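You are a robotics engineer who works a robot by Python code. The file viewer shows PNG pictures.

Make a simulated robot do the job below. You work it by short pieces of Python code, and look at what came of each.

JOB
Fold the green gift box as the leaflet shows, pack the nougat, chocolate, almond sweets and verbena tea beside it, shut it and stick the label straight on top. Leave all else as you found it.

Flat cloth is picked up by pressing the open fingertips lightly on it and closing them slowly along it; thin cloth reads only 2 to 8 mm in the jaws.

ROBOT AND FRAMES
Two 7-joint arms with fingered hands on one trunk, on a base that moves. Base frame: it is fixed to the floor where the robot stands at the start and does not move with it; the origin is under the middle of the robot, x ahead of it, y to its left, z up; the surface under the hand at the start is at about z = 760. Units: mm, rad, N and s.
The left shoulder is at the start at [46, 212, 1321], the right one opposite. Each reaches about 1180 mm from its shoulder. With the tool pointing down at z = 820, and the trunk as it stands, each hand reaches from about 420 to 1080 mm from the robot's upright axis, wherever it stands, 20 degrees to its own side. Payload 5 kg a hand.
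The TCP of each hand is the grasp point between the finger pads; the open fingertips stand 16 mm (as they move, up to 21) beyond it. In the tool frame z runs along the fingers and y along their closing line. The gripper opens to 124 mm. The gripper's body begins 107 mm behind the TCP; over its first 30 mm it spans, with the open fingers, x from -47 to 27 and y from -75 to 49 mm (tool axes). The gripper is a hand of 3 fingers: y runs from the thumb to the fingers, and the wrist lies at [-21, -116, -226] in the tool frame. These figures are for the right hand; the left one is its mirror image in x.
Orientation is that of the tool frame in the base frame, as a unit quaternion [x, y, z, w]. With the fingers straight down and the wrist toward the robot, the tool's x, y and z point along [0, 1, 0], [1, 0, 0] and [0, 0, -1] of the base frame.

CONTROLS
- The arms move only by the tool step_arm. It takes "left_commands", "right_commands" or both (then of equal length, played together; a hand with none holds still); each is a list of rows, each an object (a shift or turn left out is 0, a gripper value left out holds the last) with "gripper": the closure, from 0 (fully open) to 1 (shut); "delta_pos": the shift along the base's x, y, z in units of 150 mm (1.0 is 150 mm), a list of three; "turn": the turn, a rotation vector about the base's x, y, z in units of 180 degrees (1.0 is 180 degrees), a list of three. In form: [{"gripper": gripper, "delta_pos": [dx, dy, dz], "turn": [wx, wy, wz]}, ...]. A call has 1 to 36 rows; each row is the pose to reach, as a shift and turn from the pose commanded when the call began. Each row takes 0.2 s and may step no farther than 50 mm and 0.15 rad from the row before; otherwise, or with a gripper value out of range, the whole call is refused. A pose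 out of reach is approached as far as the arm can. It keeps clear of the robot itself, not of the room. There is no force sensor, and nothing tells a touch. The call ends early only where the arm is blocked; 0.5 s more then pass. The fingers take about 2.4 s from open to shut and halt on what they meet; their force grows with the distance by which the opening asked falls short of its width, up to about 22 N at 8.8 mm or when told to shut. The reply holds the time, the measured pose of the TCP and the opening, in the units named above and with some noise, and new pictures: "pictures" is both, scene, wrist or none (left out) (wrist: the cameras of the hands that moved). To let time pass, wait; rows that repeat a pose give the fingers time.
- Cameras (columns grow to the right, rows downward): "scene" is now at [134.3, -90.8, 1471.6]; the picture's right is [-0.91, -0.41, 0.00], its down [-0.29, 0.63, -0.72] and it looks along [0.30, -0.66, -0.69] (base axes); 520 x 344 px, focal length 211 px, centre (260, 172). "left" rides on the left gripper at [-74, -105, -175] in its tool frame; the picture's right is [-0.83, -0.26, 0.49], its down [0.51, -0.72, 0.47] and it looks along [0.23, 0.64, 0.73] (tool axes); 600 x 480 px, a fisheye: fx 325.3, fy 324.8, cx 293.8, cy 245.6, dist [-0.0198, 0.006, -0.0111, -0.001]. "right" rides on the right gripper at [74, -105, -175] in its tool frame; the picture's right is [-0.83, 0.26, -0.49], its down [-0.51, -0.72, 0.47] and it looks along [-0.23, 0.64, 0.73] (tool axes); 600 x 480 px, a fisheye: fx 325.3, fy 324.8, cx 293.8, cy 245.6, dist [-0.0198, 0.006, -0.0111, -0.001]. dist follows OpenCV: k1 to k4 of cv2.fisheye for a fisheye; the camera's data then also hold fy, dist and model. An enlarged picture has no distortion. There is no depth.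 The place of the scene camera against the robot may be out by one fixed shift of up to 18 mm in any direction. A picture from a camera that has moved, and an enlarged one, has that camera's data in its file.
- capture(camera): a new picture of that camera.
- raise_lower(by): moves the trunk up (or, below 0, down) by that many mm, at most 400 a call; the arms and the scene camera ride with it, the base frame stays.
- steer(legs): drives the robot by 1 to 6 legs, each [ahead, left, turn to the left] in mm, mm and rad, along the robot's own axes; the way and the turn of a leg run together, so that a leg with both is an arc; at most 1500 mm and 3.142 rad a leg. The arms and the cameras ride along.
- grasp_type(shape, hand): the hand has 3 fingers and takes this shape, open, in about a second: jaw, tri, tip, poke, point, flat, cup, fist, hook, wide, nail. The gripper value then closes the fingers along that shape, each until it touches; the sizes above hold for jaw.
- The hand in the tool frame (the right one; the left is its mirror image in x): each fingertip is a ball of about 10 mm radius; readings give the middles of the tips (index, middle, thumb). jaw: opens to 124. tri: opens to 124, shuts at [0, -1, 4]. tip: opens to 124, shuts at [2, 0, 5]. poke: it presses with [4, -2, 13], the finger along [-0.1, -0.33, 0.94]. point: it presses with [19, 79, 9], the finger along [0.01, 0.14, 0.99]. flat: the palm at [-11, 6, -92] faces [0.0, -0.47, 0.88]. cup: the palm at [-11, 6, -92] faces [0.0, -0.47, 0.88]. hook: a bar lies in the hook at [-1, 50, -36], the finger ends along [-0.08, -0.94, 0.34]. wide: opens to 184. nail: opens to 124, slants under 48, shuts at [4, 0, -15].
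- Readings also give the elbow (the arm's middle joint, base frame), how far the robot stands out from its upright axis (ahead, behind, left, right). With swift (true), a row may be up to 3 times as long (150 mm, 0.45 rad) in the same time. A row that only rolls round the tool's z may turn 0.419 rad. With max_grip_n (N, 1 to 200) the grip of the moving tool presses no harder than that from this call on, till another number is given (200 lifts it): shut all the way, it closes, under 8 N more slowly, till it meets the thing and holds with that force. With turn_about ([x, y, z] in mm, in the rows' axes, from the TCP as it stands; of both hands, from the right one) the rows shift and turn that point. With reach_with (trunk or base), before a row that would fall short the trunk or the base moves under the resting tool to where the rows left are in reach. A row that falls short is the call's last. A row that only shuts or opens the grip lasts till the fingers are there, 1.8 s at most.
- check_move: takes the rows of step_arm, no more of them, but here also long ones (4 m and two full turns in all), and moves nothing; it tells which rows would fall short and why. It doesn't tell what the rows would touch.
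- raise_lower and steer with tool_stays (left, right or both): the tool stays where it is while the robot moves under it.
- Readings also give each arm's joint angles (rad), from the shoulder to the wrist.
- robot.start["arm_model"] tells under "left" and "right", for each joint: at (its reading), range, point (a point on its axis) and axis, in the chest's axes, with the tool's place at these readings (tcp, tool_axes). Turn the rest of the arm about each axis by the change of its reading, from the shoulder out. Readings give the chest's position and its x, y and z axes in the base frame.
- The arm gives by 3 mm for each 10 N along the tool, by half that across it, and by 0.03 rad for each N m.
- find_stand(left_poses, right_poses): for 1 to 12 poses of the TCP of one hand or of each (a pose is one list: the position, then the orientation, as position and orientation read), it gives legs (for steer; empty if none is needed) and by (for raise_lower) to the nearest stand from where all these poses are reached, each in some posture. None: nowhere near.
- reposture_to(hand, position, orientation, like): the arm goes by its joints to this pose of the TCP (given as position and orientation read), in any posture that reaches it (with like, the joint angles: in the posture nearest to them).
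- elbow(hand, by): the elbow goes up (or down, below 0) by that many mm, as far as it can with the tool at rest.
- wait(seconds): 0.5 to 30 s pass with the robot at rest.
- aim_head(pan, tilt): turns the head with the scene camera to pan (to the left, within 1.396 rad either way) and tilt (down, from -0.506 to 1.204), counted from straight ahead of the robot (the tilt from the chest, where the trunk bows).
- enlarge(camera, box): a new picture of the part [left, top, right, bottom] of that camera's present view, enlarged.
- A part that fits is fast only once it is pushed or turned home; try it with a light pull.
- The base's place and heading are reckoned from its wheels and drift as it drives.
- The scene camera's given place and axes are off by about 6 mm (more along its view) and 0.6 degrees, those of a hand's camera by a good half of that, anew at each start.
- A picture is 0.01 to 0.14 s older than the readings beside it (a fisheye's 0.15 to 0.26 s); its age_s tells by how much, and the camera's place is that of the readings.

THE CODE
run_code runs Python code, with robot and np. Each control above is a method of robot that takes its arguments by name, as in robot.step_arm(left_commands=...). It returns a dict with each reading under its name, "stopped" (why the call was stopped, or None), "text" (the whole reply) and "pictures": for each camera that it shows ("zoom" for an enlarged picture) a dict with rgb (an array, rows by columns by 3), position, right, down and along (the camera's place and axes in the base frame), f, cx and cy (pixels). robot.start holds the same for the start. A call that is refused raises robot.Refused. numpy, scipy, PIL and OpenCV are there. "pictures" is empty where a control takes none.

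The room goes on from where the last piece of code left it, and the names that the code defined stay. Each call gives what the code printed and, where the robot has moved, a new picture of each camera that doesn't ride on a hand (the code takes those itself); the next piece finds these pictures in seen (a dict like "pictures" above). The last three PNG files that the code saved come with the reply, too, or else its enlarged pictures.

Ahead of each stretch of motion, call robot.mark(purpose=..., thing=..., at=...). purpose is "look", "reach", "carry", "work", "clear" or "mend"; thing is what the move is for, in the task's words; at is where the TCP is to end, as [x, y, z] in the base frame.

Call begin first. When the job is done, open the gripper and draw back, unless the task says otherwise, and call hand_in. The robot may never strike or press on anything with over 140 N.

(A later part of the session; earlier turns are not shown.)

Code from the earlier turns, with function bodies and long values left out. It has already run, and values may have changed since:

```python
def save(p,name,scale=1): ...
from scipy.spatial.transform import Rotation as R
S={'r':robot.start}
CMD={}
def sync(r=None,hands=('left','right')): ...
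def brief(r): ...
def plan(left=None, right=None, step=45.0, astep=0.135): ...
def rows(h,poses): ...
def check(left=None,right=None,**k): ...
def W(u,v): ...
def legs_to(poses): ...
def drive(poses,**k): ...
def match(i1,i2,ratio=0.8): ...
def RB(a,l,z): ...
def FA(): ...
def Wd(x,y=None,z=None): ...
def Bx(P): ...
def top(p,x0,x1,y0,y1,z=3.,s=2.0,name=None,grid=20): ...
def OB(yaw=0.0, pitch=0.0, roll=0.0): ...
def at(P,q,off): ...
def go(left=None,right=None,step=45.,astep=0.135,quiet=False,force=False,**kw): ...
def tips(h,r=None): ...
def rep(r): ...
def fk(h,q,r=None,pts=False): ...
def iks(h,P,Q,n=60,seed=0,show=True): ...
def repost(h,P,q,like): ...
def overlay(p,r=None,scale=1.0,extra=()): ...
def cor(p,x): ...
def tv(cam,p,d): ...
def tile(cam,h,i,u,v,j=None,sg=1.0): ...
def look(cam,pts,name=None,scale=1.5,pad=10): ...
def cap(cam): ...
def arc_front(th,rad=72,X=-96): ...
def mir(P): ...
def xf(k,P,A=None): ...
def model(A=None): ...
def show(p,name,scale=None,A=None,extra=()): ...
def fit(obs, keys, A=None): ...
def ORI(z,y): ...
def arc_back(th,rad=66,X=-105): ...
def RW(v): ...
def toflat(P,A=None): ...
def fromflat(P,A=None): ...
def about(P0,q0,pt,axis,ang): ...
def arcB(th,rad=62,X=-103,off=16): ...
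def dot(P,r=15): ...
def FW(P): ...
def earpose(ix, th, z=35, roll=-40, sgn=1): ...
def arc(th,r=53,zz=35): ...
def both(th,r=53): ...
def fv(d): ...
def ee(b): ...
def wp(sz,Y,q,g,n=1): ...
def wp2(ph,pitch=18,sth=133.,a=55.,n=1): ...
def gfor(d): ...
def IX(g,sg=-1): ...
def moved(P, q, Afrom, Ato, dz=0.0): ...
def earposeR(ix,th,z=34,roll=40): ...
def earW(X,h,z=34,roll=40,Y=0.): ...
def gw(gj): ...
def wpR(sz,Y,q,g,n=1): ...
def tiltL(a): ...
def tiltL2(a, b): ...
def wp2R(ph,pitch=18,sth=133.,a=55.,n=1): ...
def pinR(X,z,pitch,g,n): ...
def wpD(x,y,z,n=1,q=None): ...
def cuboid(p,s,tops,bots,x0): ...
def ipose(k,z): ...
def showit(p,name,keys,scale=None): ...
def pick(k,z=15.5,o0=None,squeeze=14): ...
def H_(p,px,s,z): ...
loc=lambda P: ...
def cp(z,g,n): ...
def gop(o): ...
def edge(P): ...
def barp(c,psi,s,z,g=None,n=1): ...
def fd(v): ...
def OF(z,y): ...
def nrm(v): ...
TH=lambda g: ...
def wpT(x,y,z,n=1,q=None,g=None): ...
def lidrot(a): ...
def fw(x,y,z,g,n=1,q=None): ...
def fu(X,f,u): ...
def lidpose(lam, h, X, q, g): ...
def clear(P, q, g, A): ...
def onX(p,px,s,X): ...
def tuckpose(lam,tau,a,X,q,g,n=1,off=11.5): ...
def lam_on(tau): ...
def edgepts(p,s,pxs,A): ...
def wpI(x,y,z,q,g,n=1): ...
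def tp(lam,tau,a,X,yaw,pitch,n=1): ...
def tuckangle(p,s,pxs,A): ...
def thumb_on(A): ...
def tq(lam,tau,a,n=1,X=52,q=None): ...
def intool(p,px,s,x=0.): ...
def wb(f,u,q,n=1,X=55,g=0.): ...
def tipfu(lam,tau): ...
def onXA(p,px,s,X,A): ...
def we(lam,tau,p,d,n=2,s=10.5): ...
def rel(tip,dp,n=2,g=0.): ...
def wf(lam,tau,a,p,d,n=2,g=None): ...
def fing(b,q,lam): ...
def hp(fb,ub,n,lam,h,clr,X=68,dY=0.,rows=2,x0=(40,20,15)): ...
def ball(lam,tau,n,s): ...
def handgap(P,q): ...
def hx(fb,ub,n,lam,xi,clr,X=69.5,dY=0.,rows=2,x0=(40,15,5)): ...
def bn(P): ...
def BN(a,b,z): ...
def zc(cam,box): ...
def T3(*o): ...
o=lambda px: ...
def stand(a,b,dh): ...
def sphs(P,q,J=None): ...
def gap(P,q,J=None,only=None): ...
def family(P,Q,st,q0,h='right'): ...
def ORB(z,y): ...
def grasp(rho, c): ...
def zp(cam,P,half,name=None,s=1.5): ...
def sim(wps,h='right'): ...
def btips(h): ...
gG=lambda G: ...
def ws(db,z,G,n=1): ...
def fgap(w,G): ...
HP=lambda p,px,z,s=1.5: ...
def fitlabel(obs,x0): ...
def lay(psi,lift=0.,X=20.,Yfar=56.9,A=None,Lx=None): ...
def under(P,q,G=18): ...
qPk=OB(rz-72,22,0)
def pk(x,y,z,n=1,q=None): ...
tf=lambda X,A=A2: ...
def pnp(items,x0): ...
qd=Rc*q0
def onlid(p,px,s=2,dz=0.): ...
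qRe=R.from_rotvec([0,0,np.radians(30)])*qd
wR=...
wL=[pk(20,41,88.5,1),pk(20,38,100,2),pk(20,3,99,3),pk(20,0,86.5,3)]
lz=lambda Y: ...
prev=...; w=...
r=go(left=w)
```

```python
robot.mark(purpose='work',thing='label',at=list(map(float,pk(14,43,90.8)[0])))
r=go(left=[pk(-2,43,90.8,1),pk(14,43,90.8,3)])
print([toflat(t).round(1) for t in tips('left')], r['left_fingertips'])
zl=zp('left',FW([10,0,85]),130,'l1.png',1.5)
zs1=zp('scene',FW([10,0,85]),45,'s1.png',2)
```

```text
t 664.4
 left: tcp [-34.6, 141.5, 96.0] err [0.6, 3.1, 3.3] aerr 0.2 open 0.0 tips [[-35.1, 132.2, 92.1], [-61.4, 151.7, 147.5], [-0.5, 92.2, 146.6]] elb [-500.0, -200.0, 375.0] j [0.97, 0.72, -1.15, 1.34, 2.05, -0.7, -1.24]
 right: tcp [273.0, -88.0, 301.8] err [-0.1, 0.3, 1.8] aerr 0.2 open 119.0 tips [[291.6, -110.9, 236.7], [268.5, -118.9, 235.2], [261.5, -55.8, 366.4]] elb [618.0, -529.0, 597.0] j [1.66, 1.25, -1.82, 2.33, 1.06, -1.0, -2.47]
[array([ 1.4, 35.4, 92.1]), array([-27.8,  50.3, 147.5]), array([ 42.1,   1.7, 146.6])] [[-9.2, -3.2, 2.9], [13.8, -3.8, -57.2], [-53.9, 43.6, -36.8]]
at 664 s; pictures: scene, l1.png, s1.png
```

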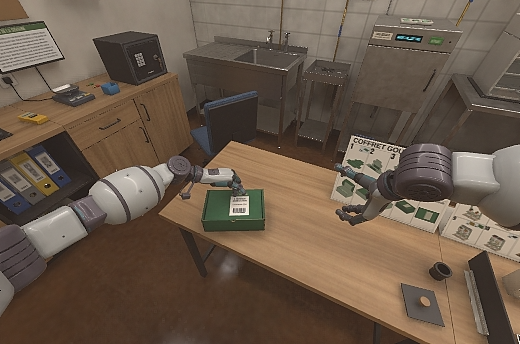

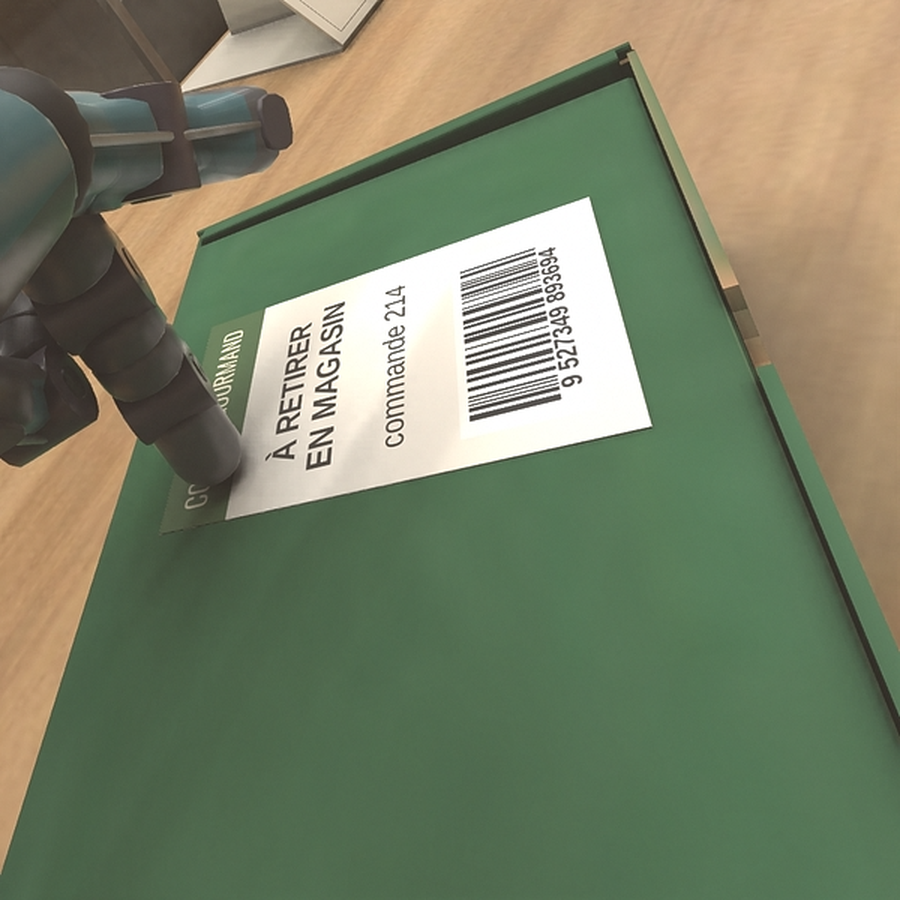

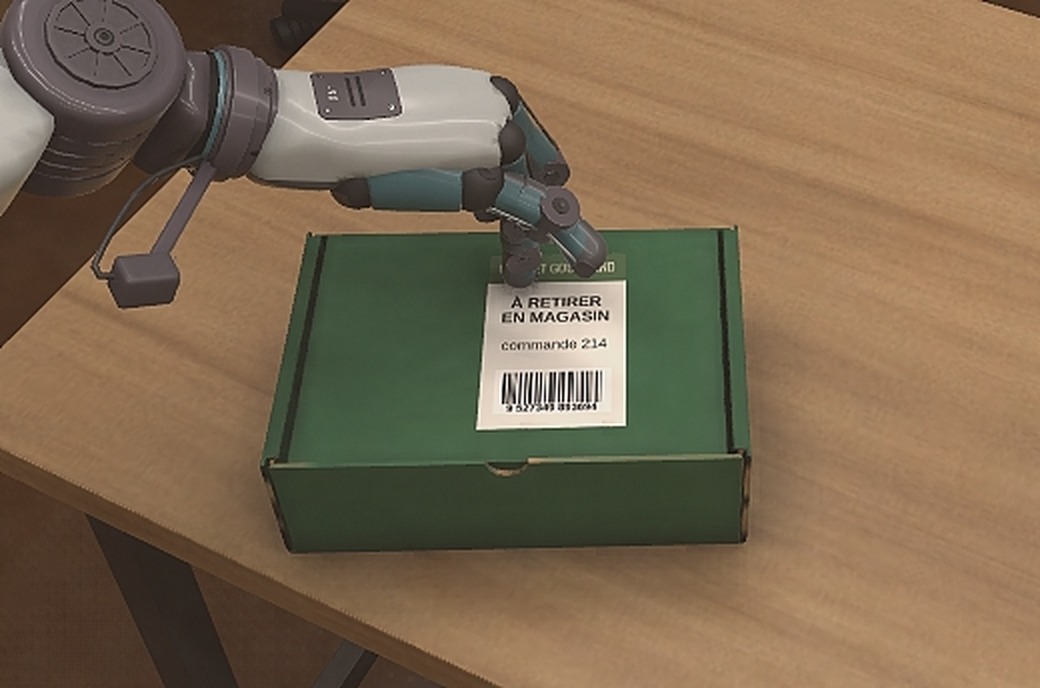

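```python
wL=[pk(10,43,125,2),(RB(660,200,980),qPk,0.,3),(RB(580,320,1090),qPk,0.,3)]
check(left=wL)
robot.mark(purpose='clear',thing='label',at=list(map(float,wL[-1][0])))
r=go(left=wL)
r=robot.grasp_type(shape='jaw',hand='left'); S['r']=r
print(r['left_opening'],r['right_opening'])
zs1=zp('scene',FW([10,0,60]),45,'s1.png',2)
zl=zp('left',FW([10,0,60]),110,'l1.png',1.5)
zr=zp('right',FW([10,0,60]),110,'r1.png',1.5)
```

```text
every row is in reach
left fingertips at the last pose, as now bent (base frame): [[617.0, -1208.0, 1086.0], [606.0, -1238.0, 1141.0], [647.0, -1164.0, 1140.0]]
t 667.3
 left: tcp [-261.3, 46.4, 329.2] err [0.5, 4.7, -0.8] aerr 0.3 open 0.0 tips [[-252.9, 43.8, 326.9], [-288.1, 56.6, 380.7], [-226.3, -0.2, 380.8]] elb [-692.0, -331.0, 533.0] j [0.99, 1.32, -0.98, 1.82, 2.29, -0.87, -1.16]
 right: tcp [273.8, -87.3, 302.9] err [0.7, 1.1, 2.9] aerr 0.2 open 119.0 tips [[292.4, -110.2, 237.8], [269.3, -118.1, 236.3], [262.4, -55.1, 367.5]] elb [618.0, -529.0, 597.0] j [1.66, 1.25, -1.82, 2.33, 1.06, -1.01, -2.47]
48.9 119.0
at 672 s; pictures: scene, s1.png, l1.png, r1.png
```

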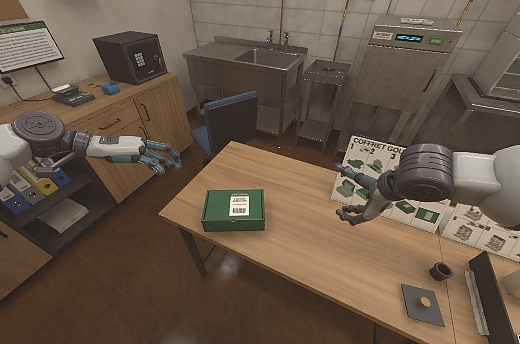

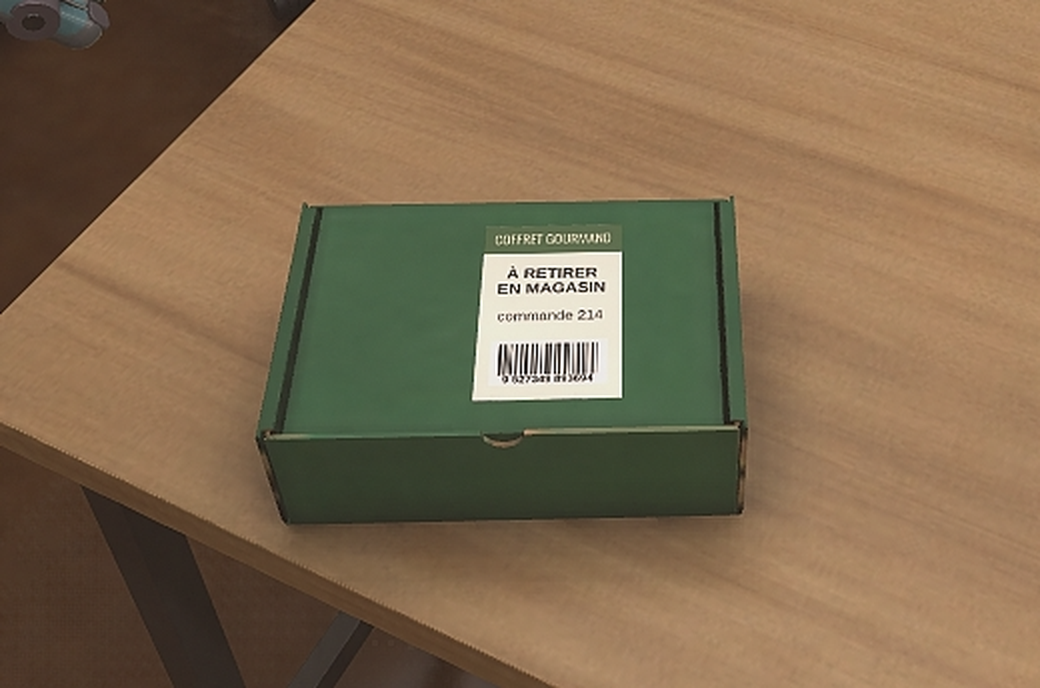

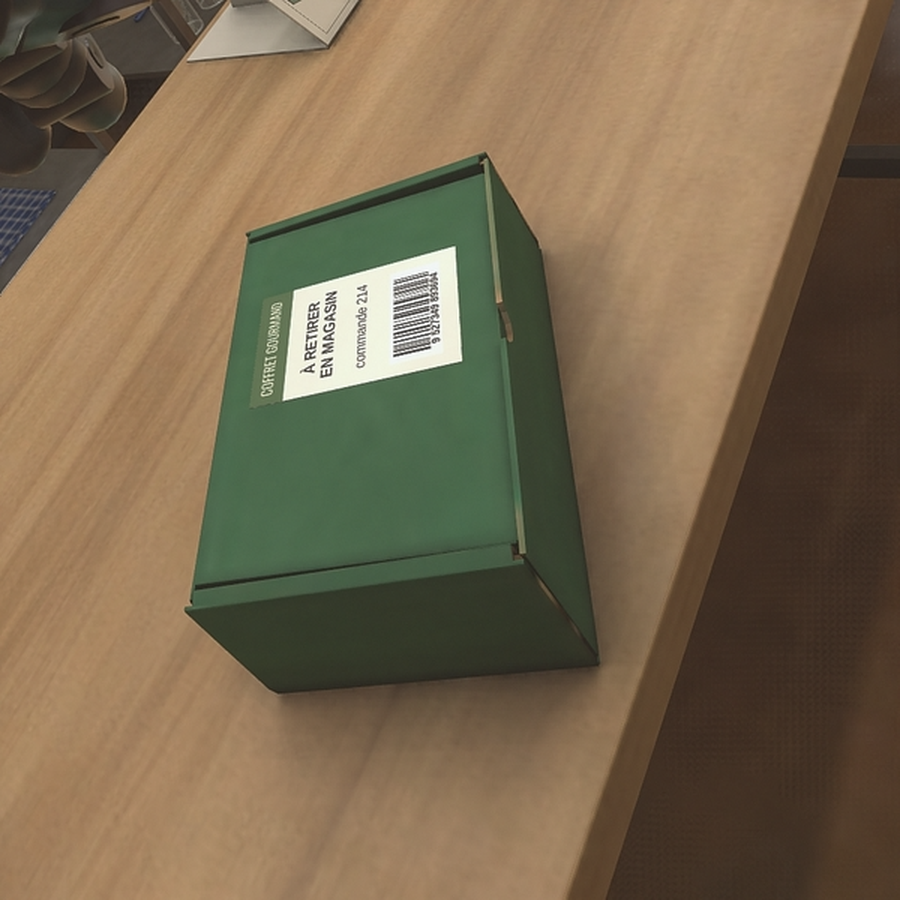

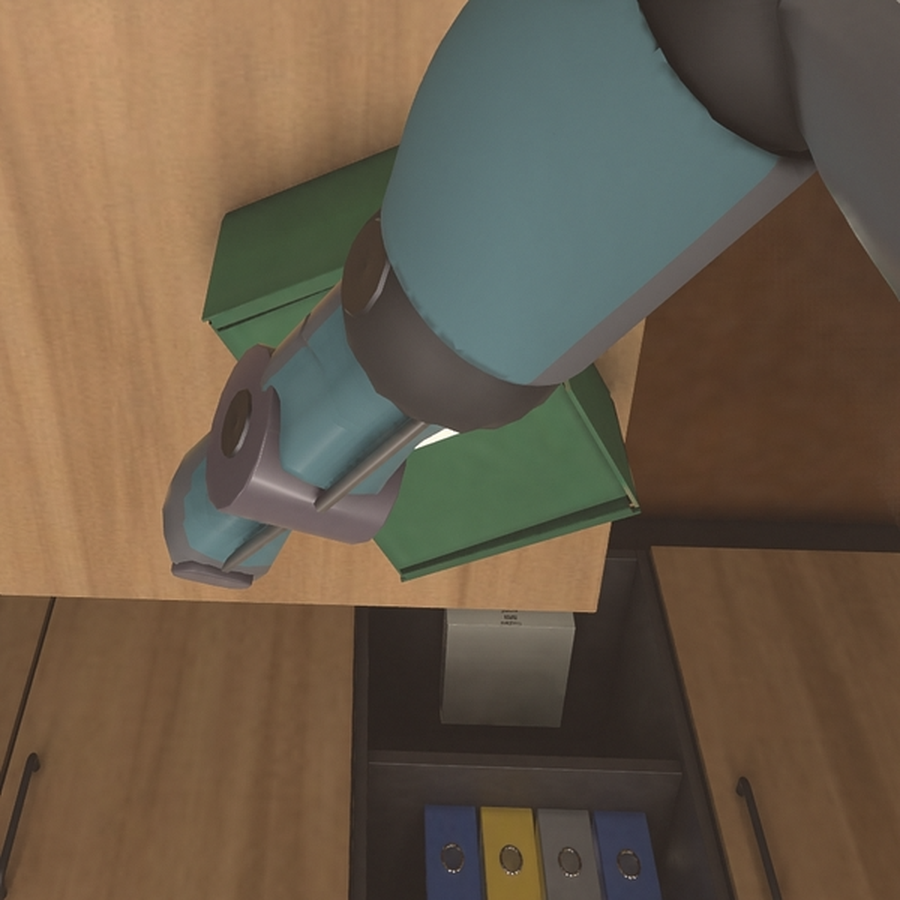

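```python
r=robot.wait(seconds=2); S['r']=r
print(r['left_opening'],r['right_opening'],r['left_shape'],r['left_fingertips'])
p=robot.capture(camera='left')['pictures']['left']; save(p,'lf.png',1.5)
zs1=zp('scene',FW([10,0,60]),45,'s1.png',2)
```

```text
52.9 119.0 jaw [[-8.3, 70.4, 4.3], [15.2, 71.1, 4.3], [-53.7, 47.8, -41.6]]
at 678 s; pictures: scene, lf.png, s1.png
```

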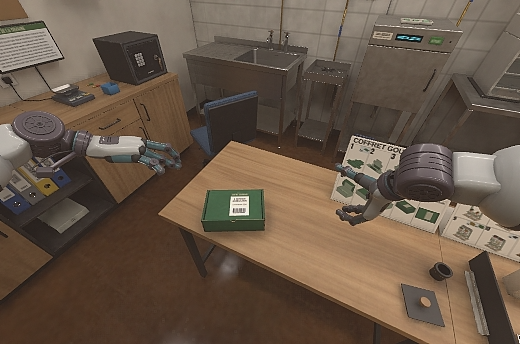

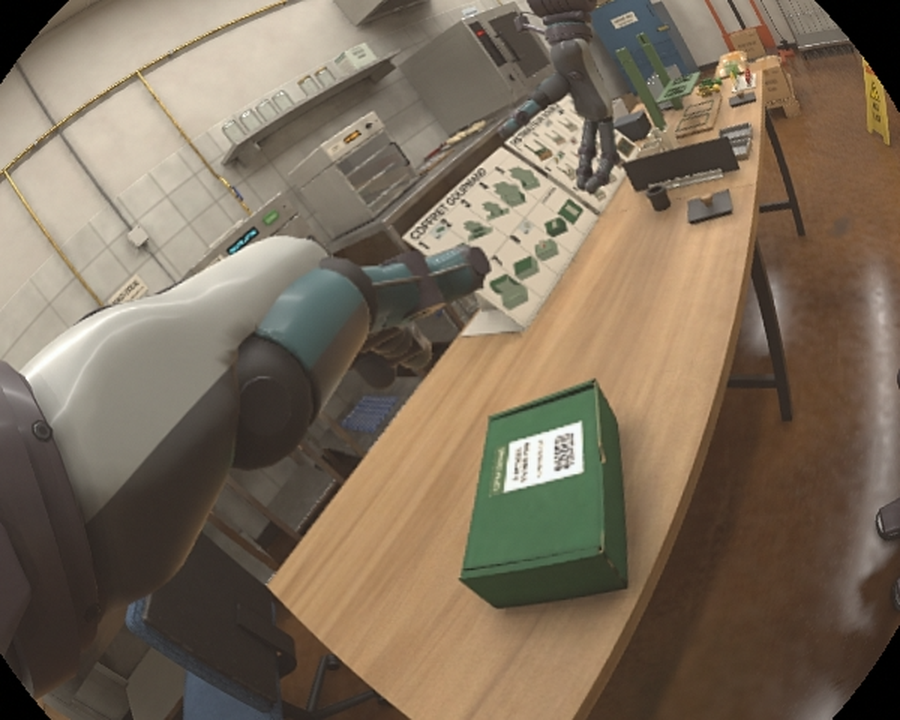

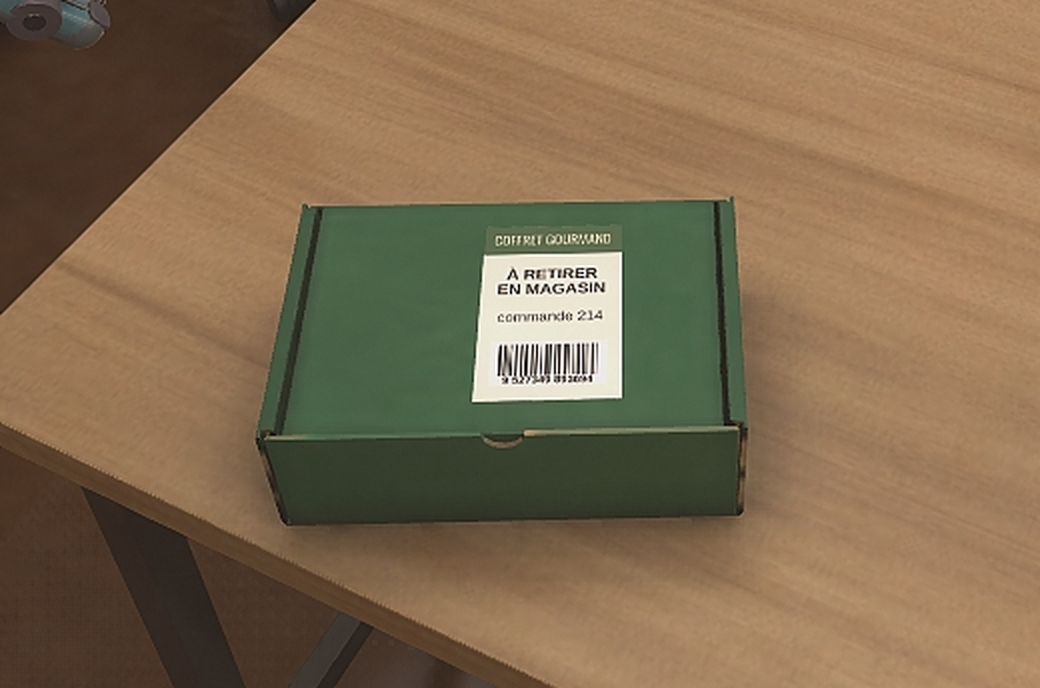

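```python
Pl=np.array(S['r']['left_position'])
zs=zp('scene',Pl+np.array([0,-40,60]),50,'s1.png',2)
zr=zp('right',Pl+np.array([0,-40,60]),60,'r1.png',1.5)
zl=zc('left',[150,100,370,320]); save(zl,'l1.png',1.5)
print(S['r']['text'])
```

```text
Traceback (most recent call last):
  File "code251", line 3, in <module>
    zr=zp('right',Pl+np.array([0,-40,60]),60,'r1.png',1.5)
  File "code211", line 6, in zp
    z=zc(cam,[float(max(0,cc[0]-half)),float(max(0,cc[1]-half)),float(min(Wi,cc[0]+half)),float(min(H,cc[1]+half))])
  File "code206", line 1, in zc
    def zc(cam,box): return cor(robot.enlarge(camera=cam,box=box)['pictures']['zoom'],COR[cam])
                                ~~~~~~~~~~~~~^^^^^^^^^^^^^^^^^^^^
Refused: 493.05138754794723 is not a number from 0 to 480
at 681 s; pictures: s1.png
```

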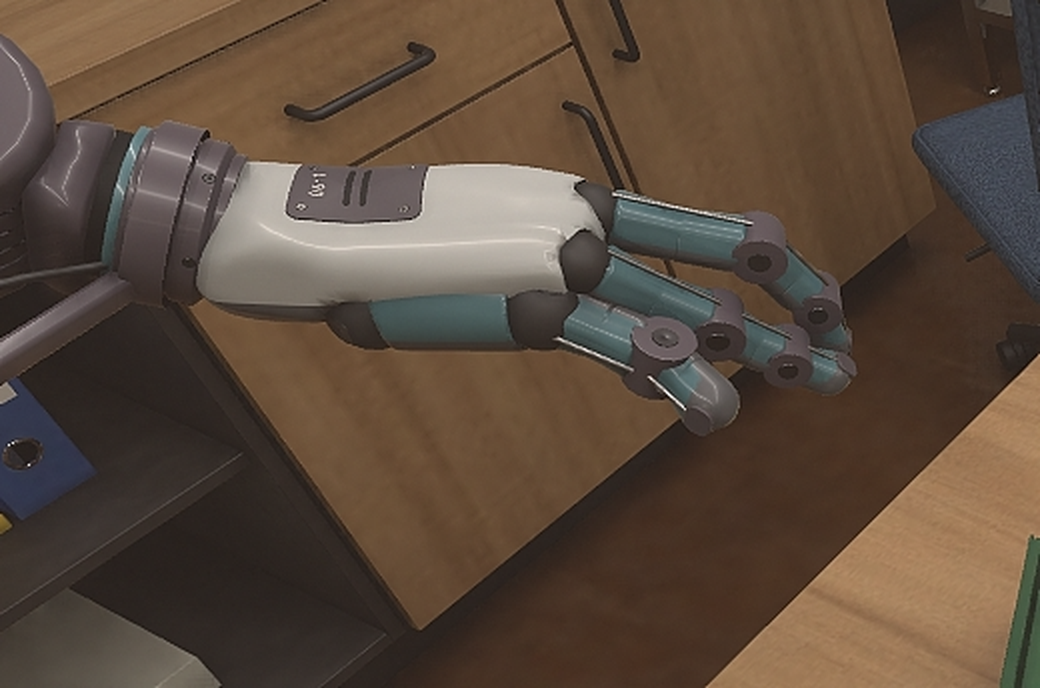

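```python
robot.mark(purpose='mend',thing='left hand (thumb not open)',at=list(map(float,CMD['left'][0])))
r=robot.grasp_type(shape='cup',hand='left'); S['r']=r
print(r['time'],r['left_opening'],r['left_shape'],r['left_fingertips'])
zs=zp('scene',Pl+np.array([0,-40,60]),50,'s1.png',2)
```

```text
682.9 55.6 cup [[-23.8, 118.0, -29.8], [14.0, 133.3, -25.7], [-64.6, 46.3, -37.5]]
at 683 s; pictures: scene, s1.png
```

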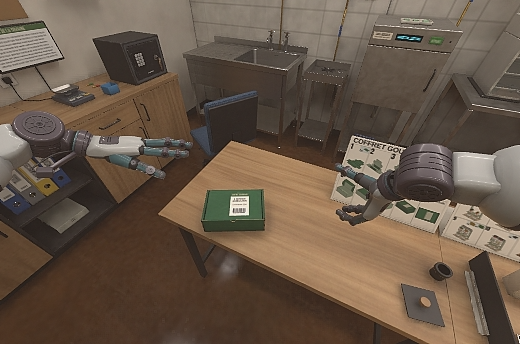

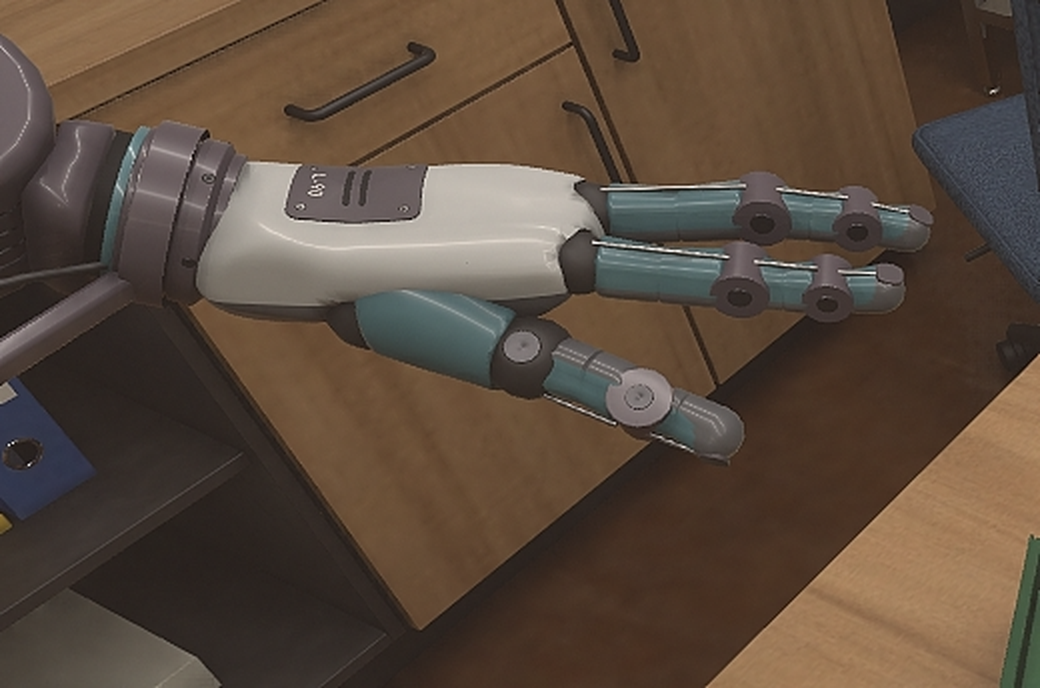

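```python
robot.mark(purpose='clear',thing='green gift box',at=list(map(float,CMD['left'][0])))
r=robot.grasp_type(shape='jaw',hand='left'); S['r']=r
print(r['time'],r['left_opening'],r['left_shape'],r['left_fingertips'],r['right_opening'])
zs=zp('scene',Pl+np.array([0,-40,60]),50,'s1.png',2)
zs1=zp('scene',FW([10,0,60]),45,'s2.png',2)
```

```text
683.8 118.3 jaw [[-8.3, 73.2, 2.4], [16.0, 73.8, 3.6], [-6.0, -68.9, 4.3]] 119.0
at 684 s; pictures: scene, s1.png, s2.png
```

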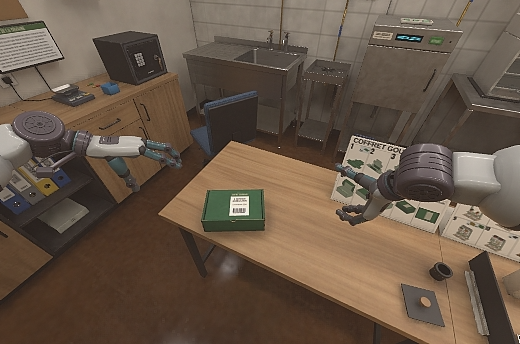

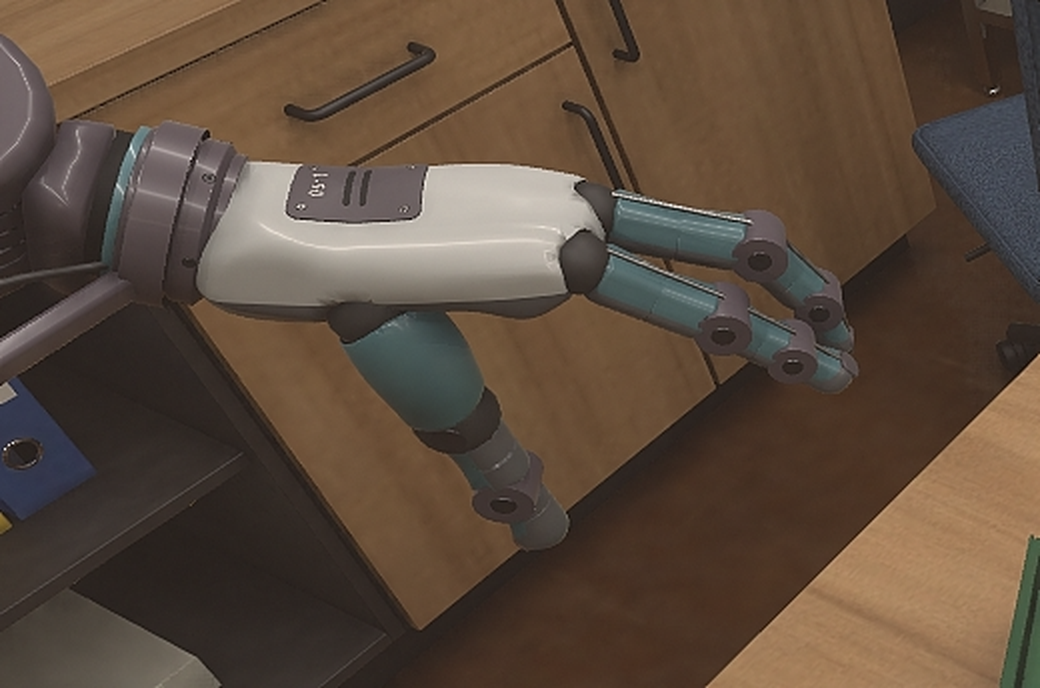

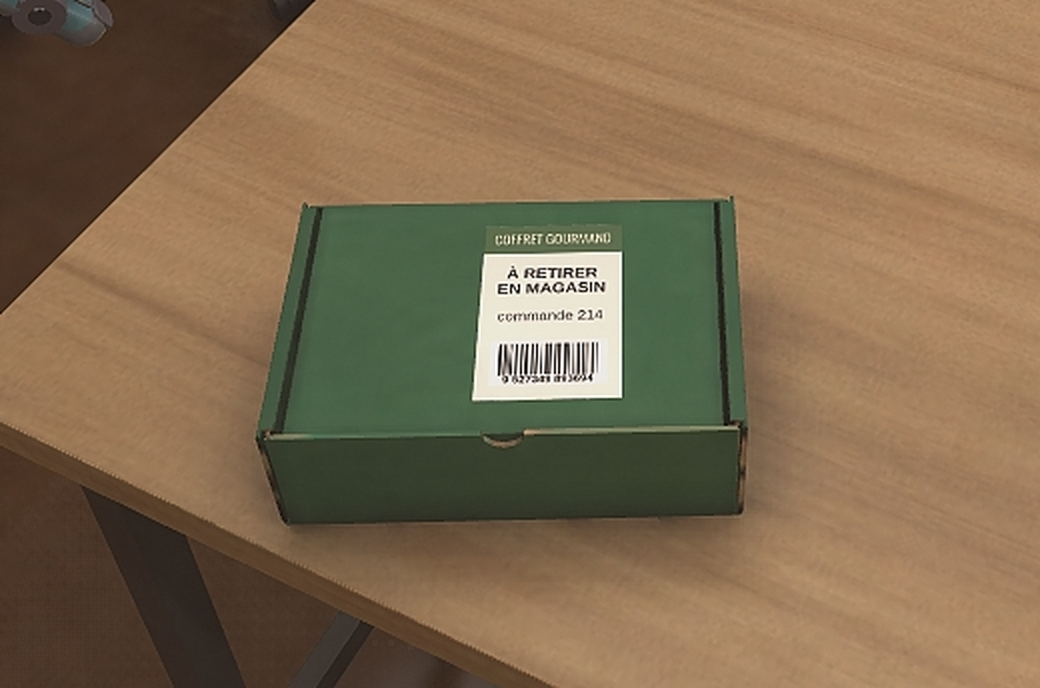

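Request:
hand_in()

```text
Handed in.
```

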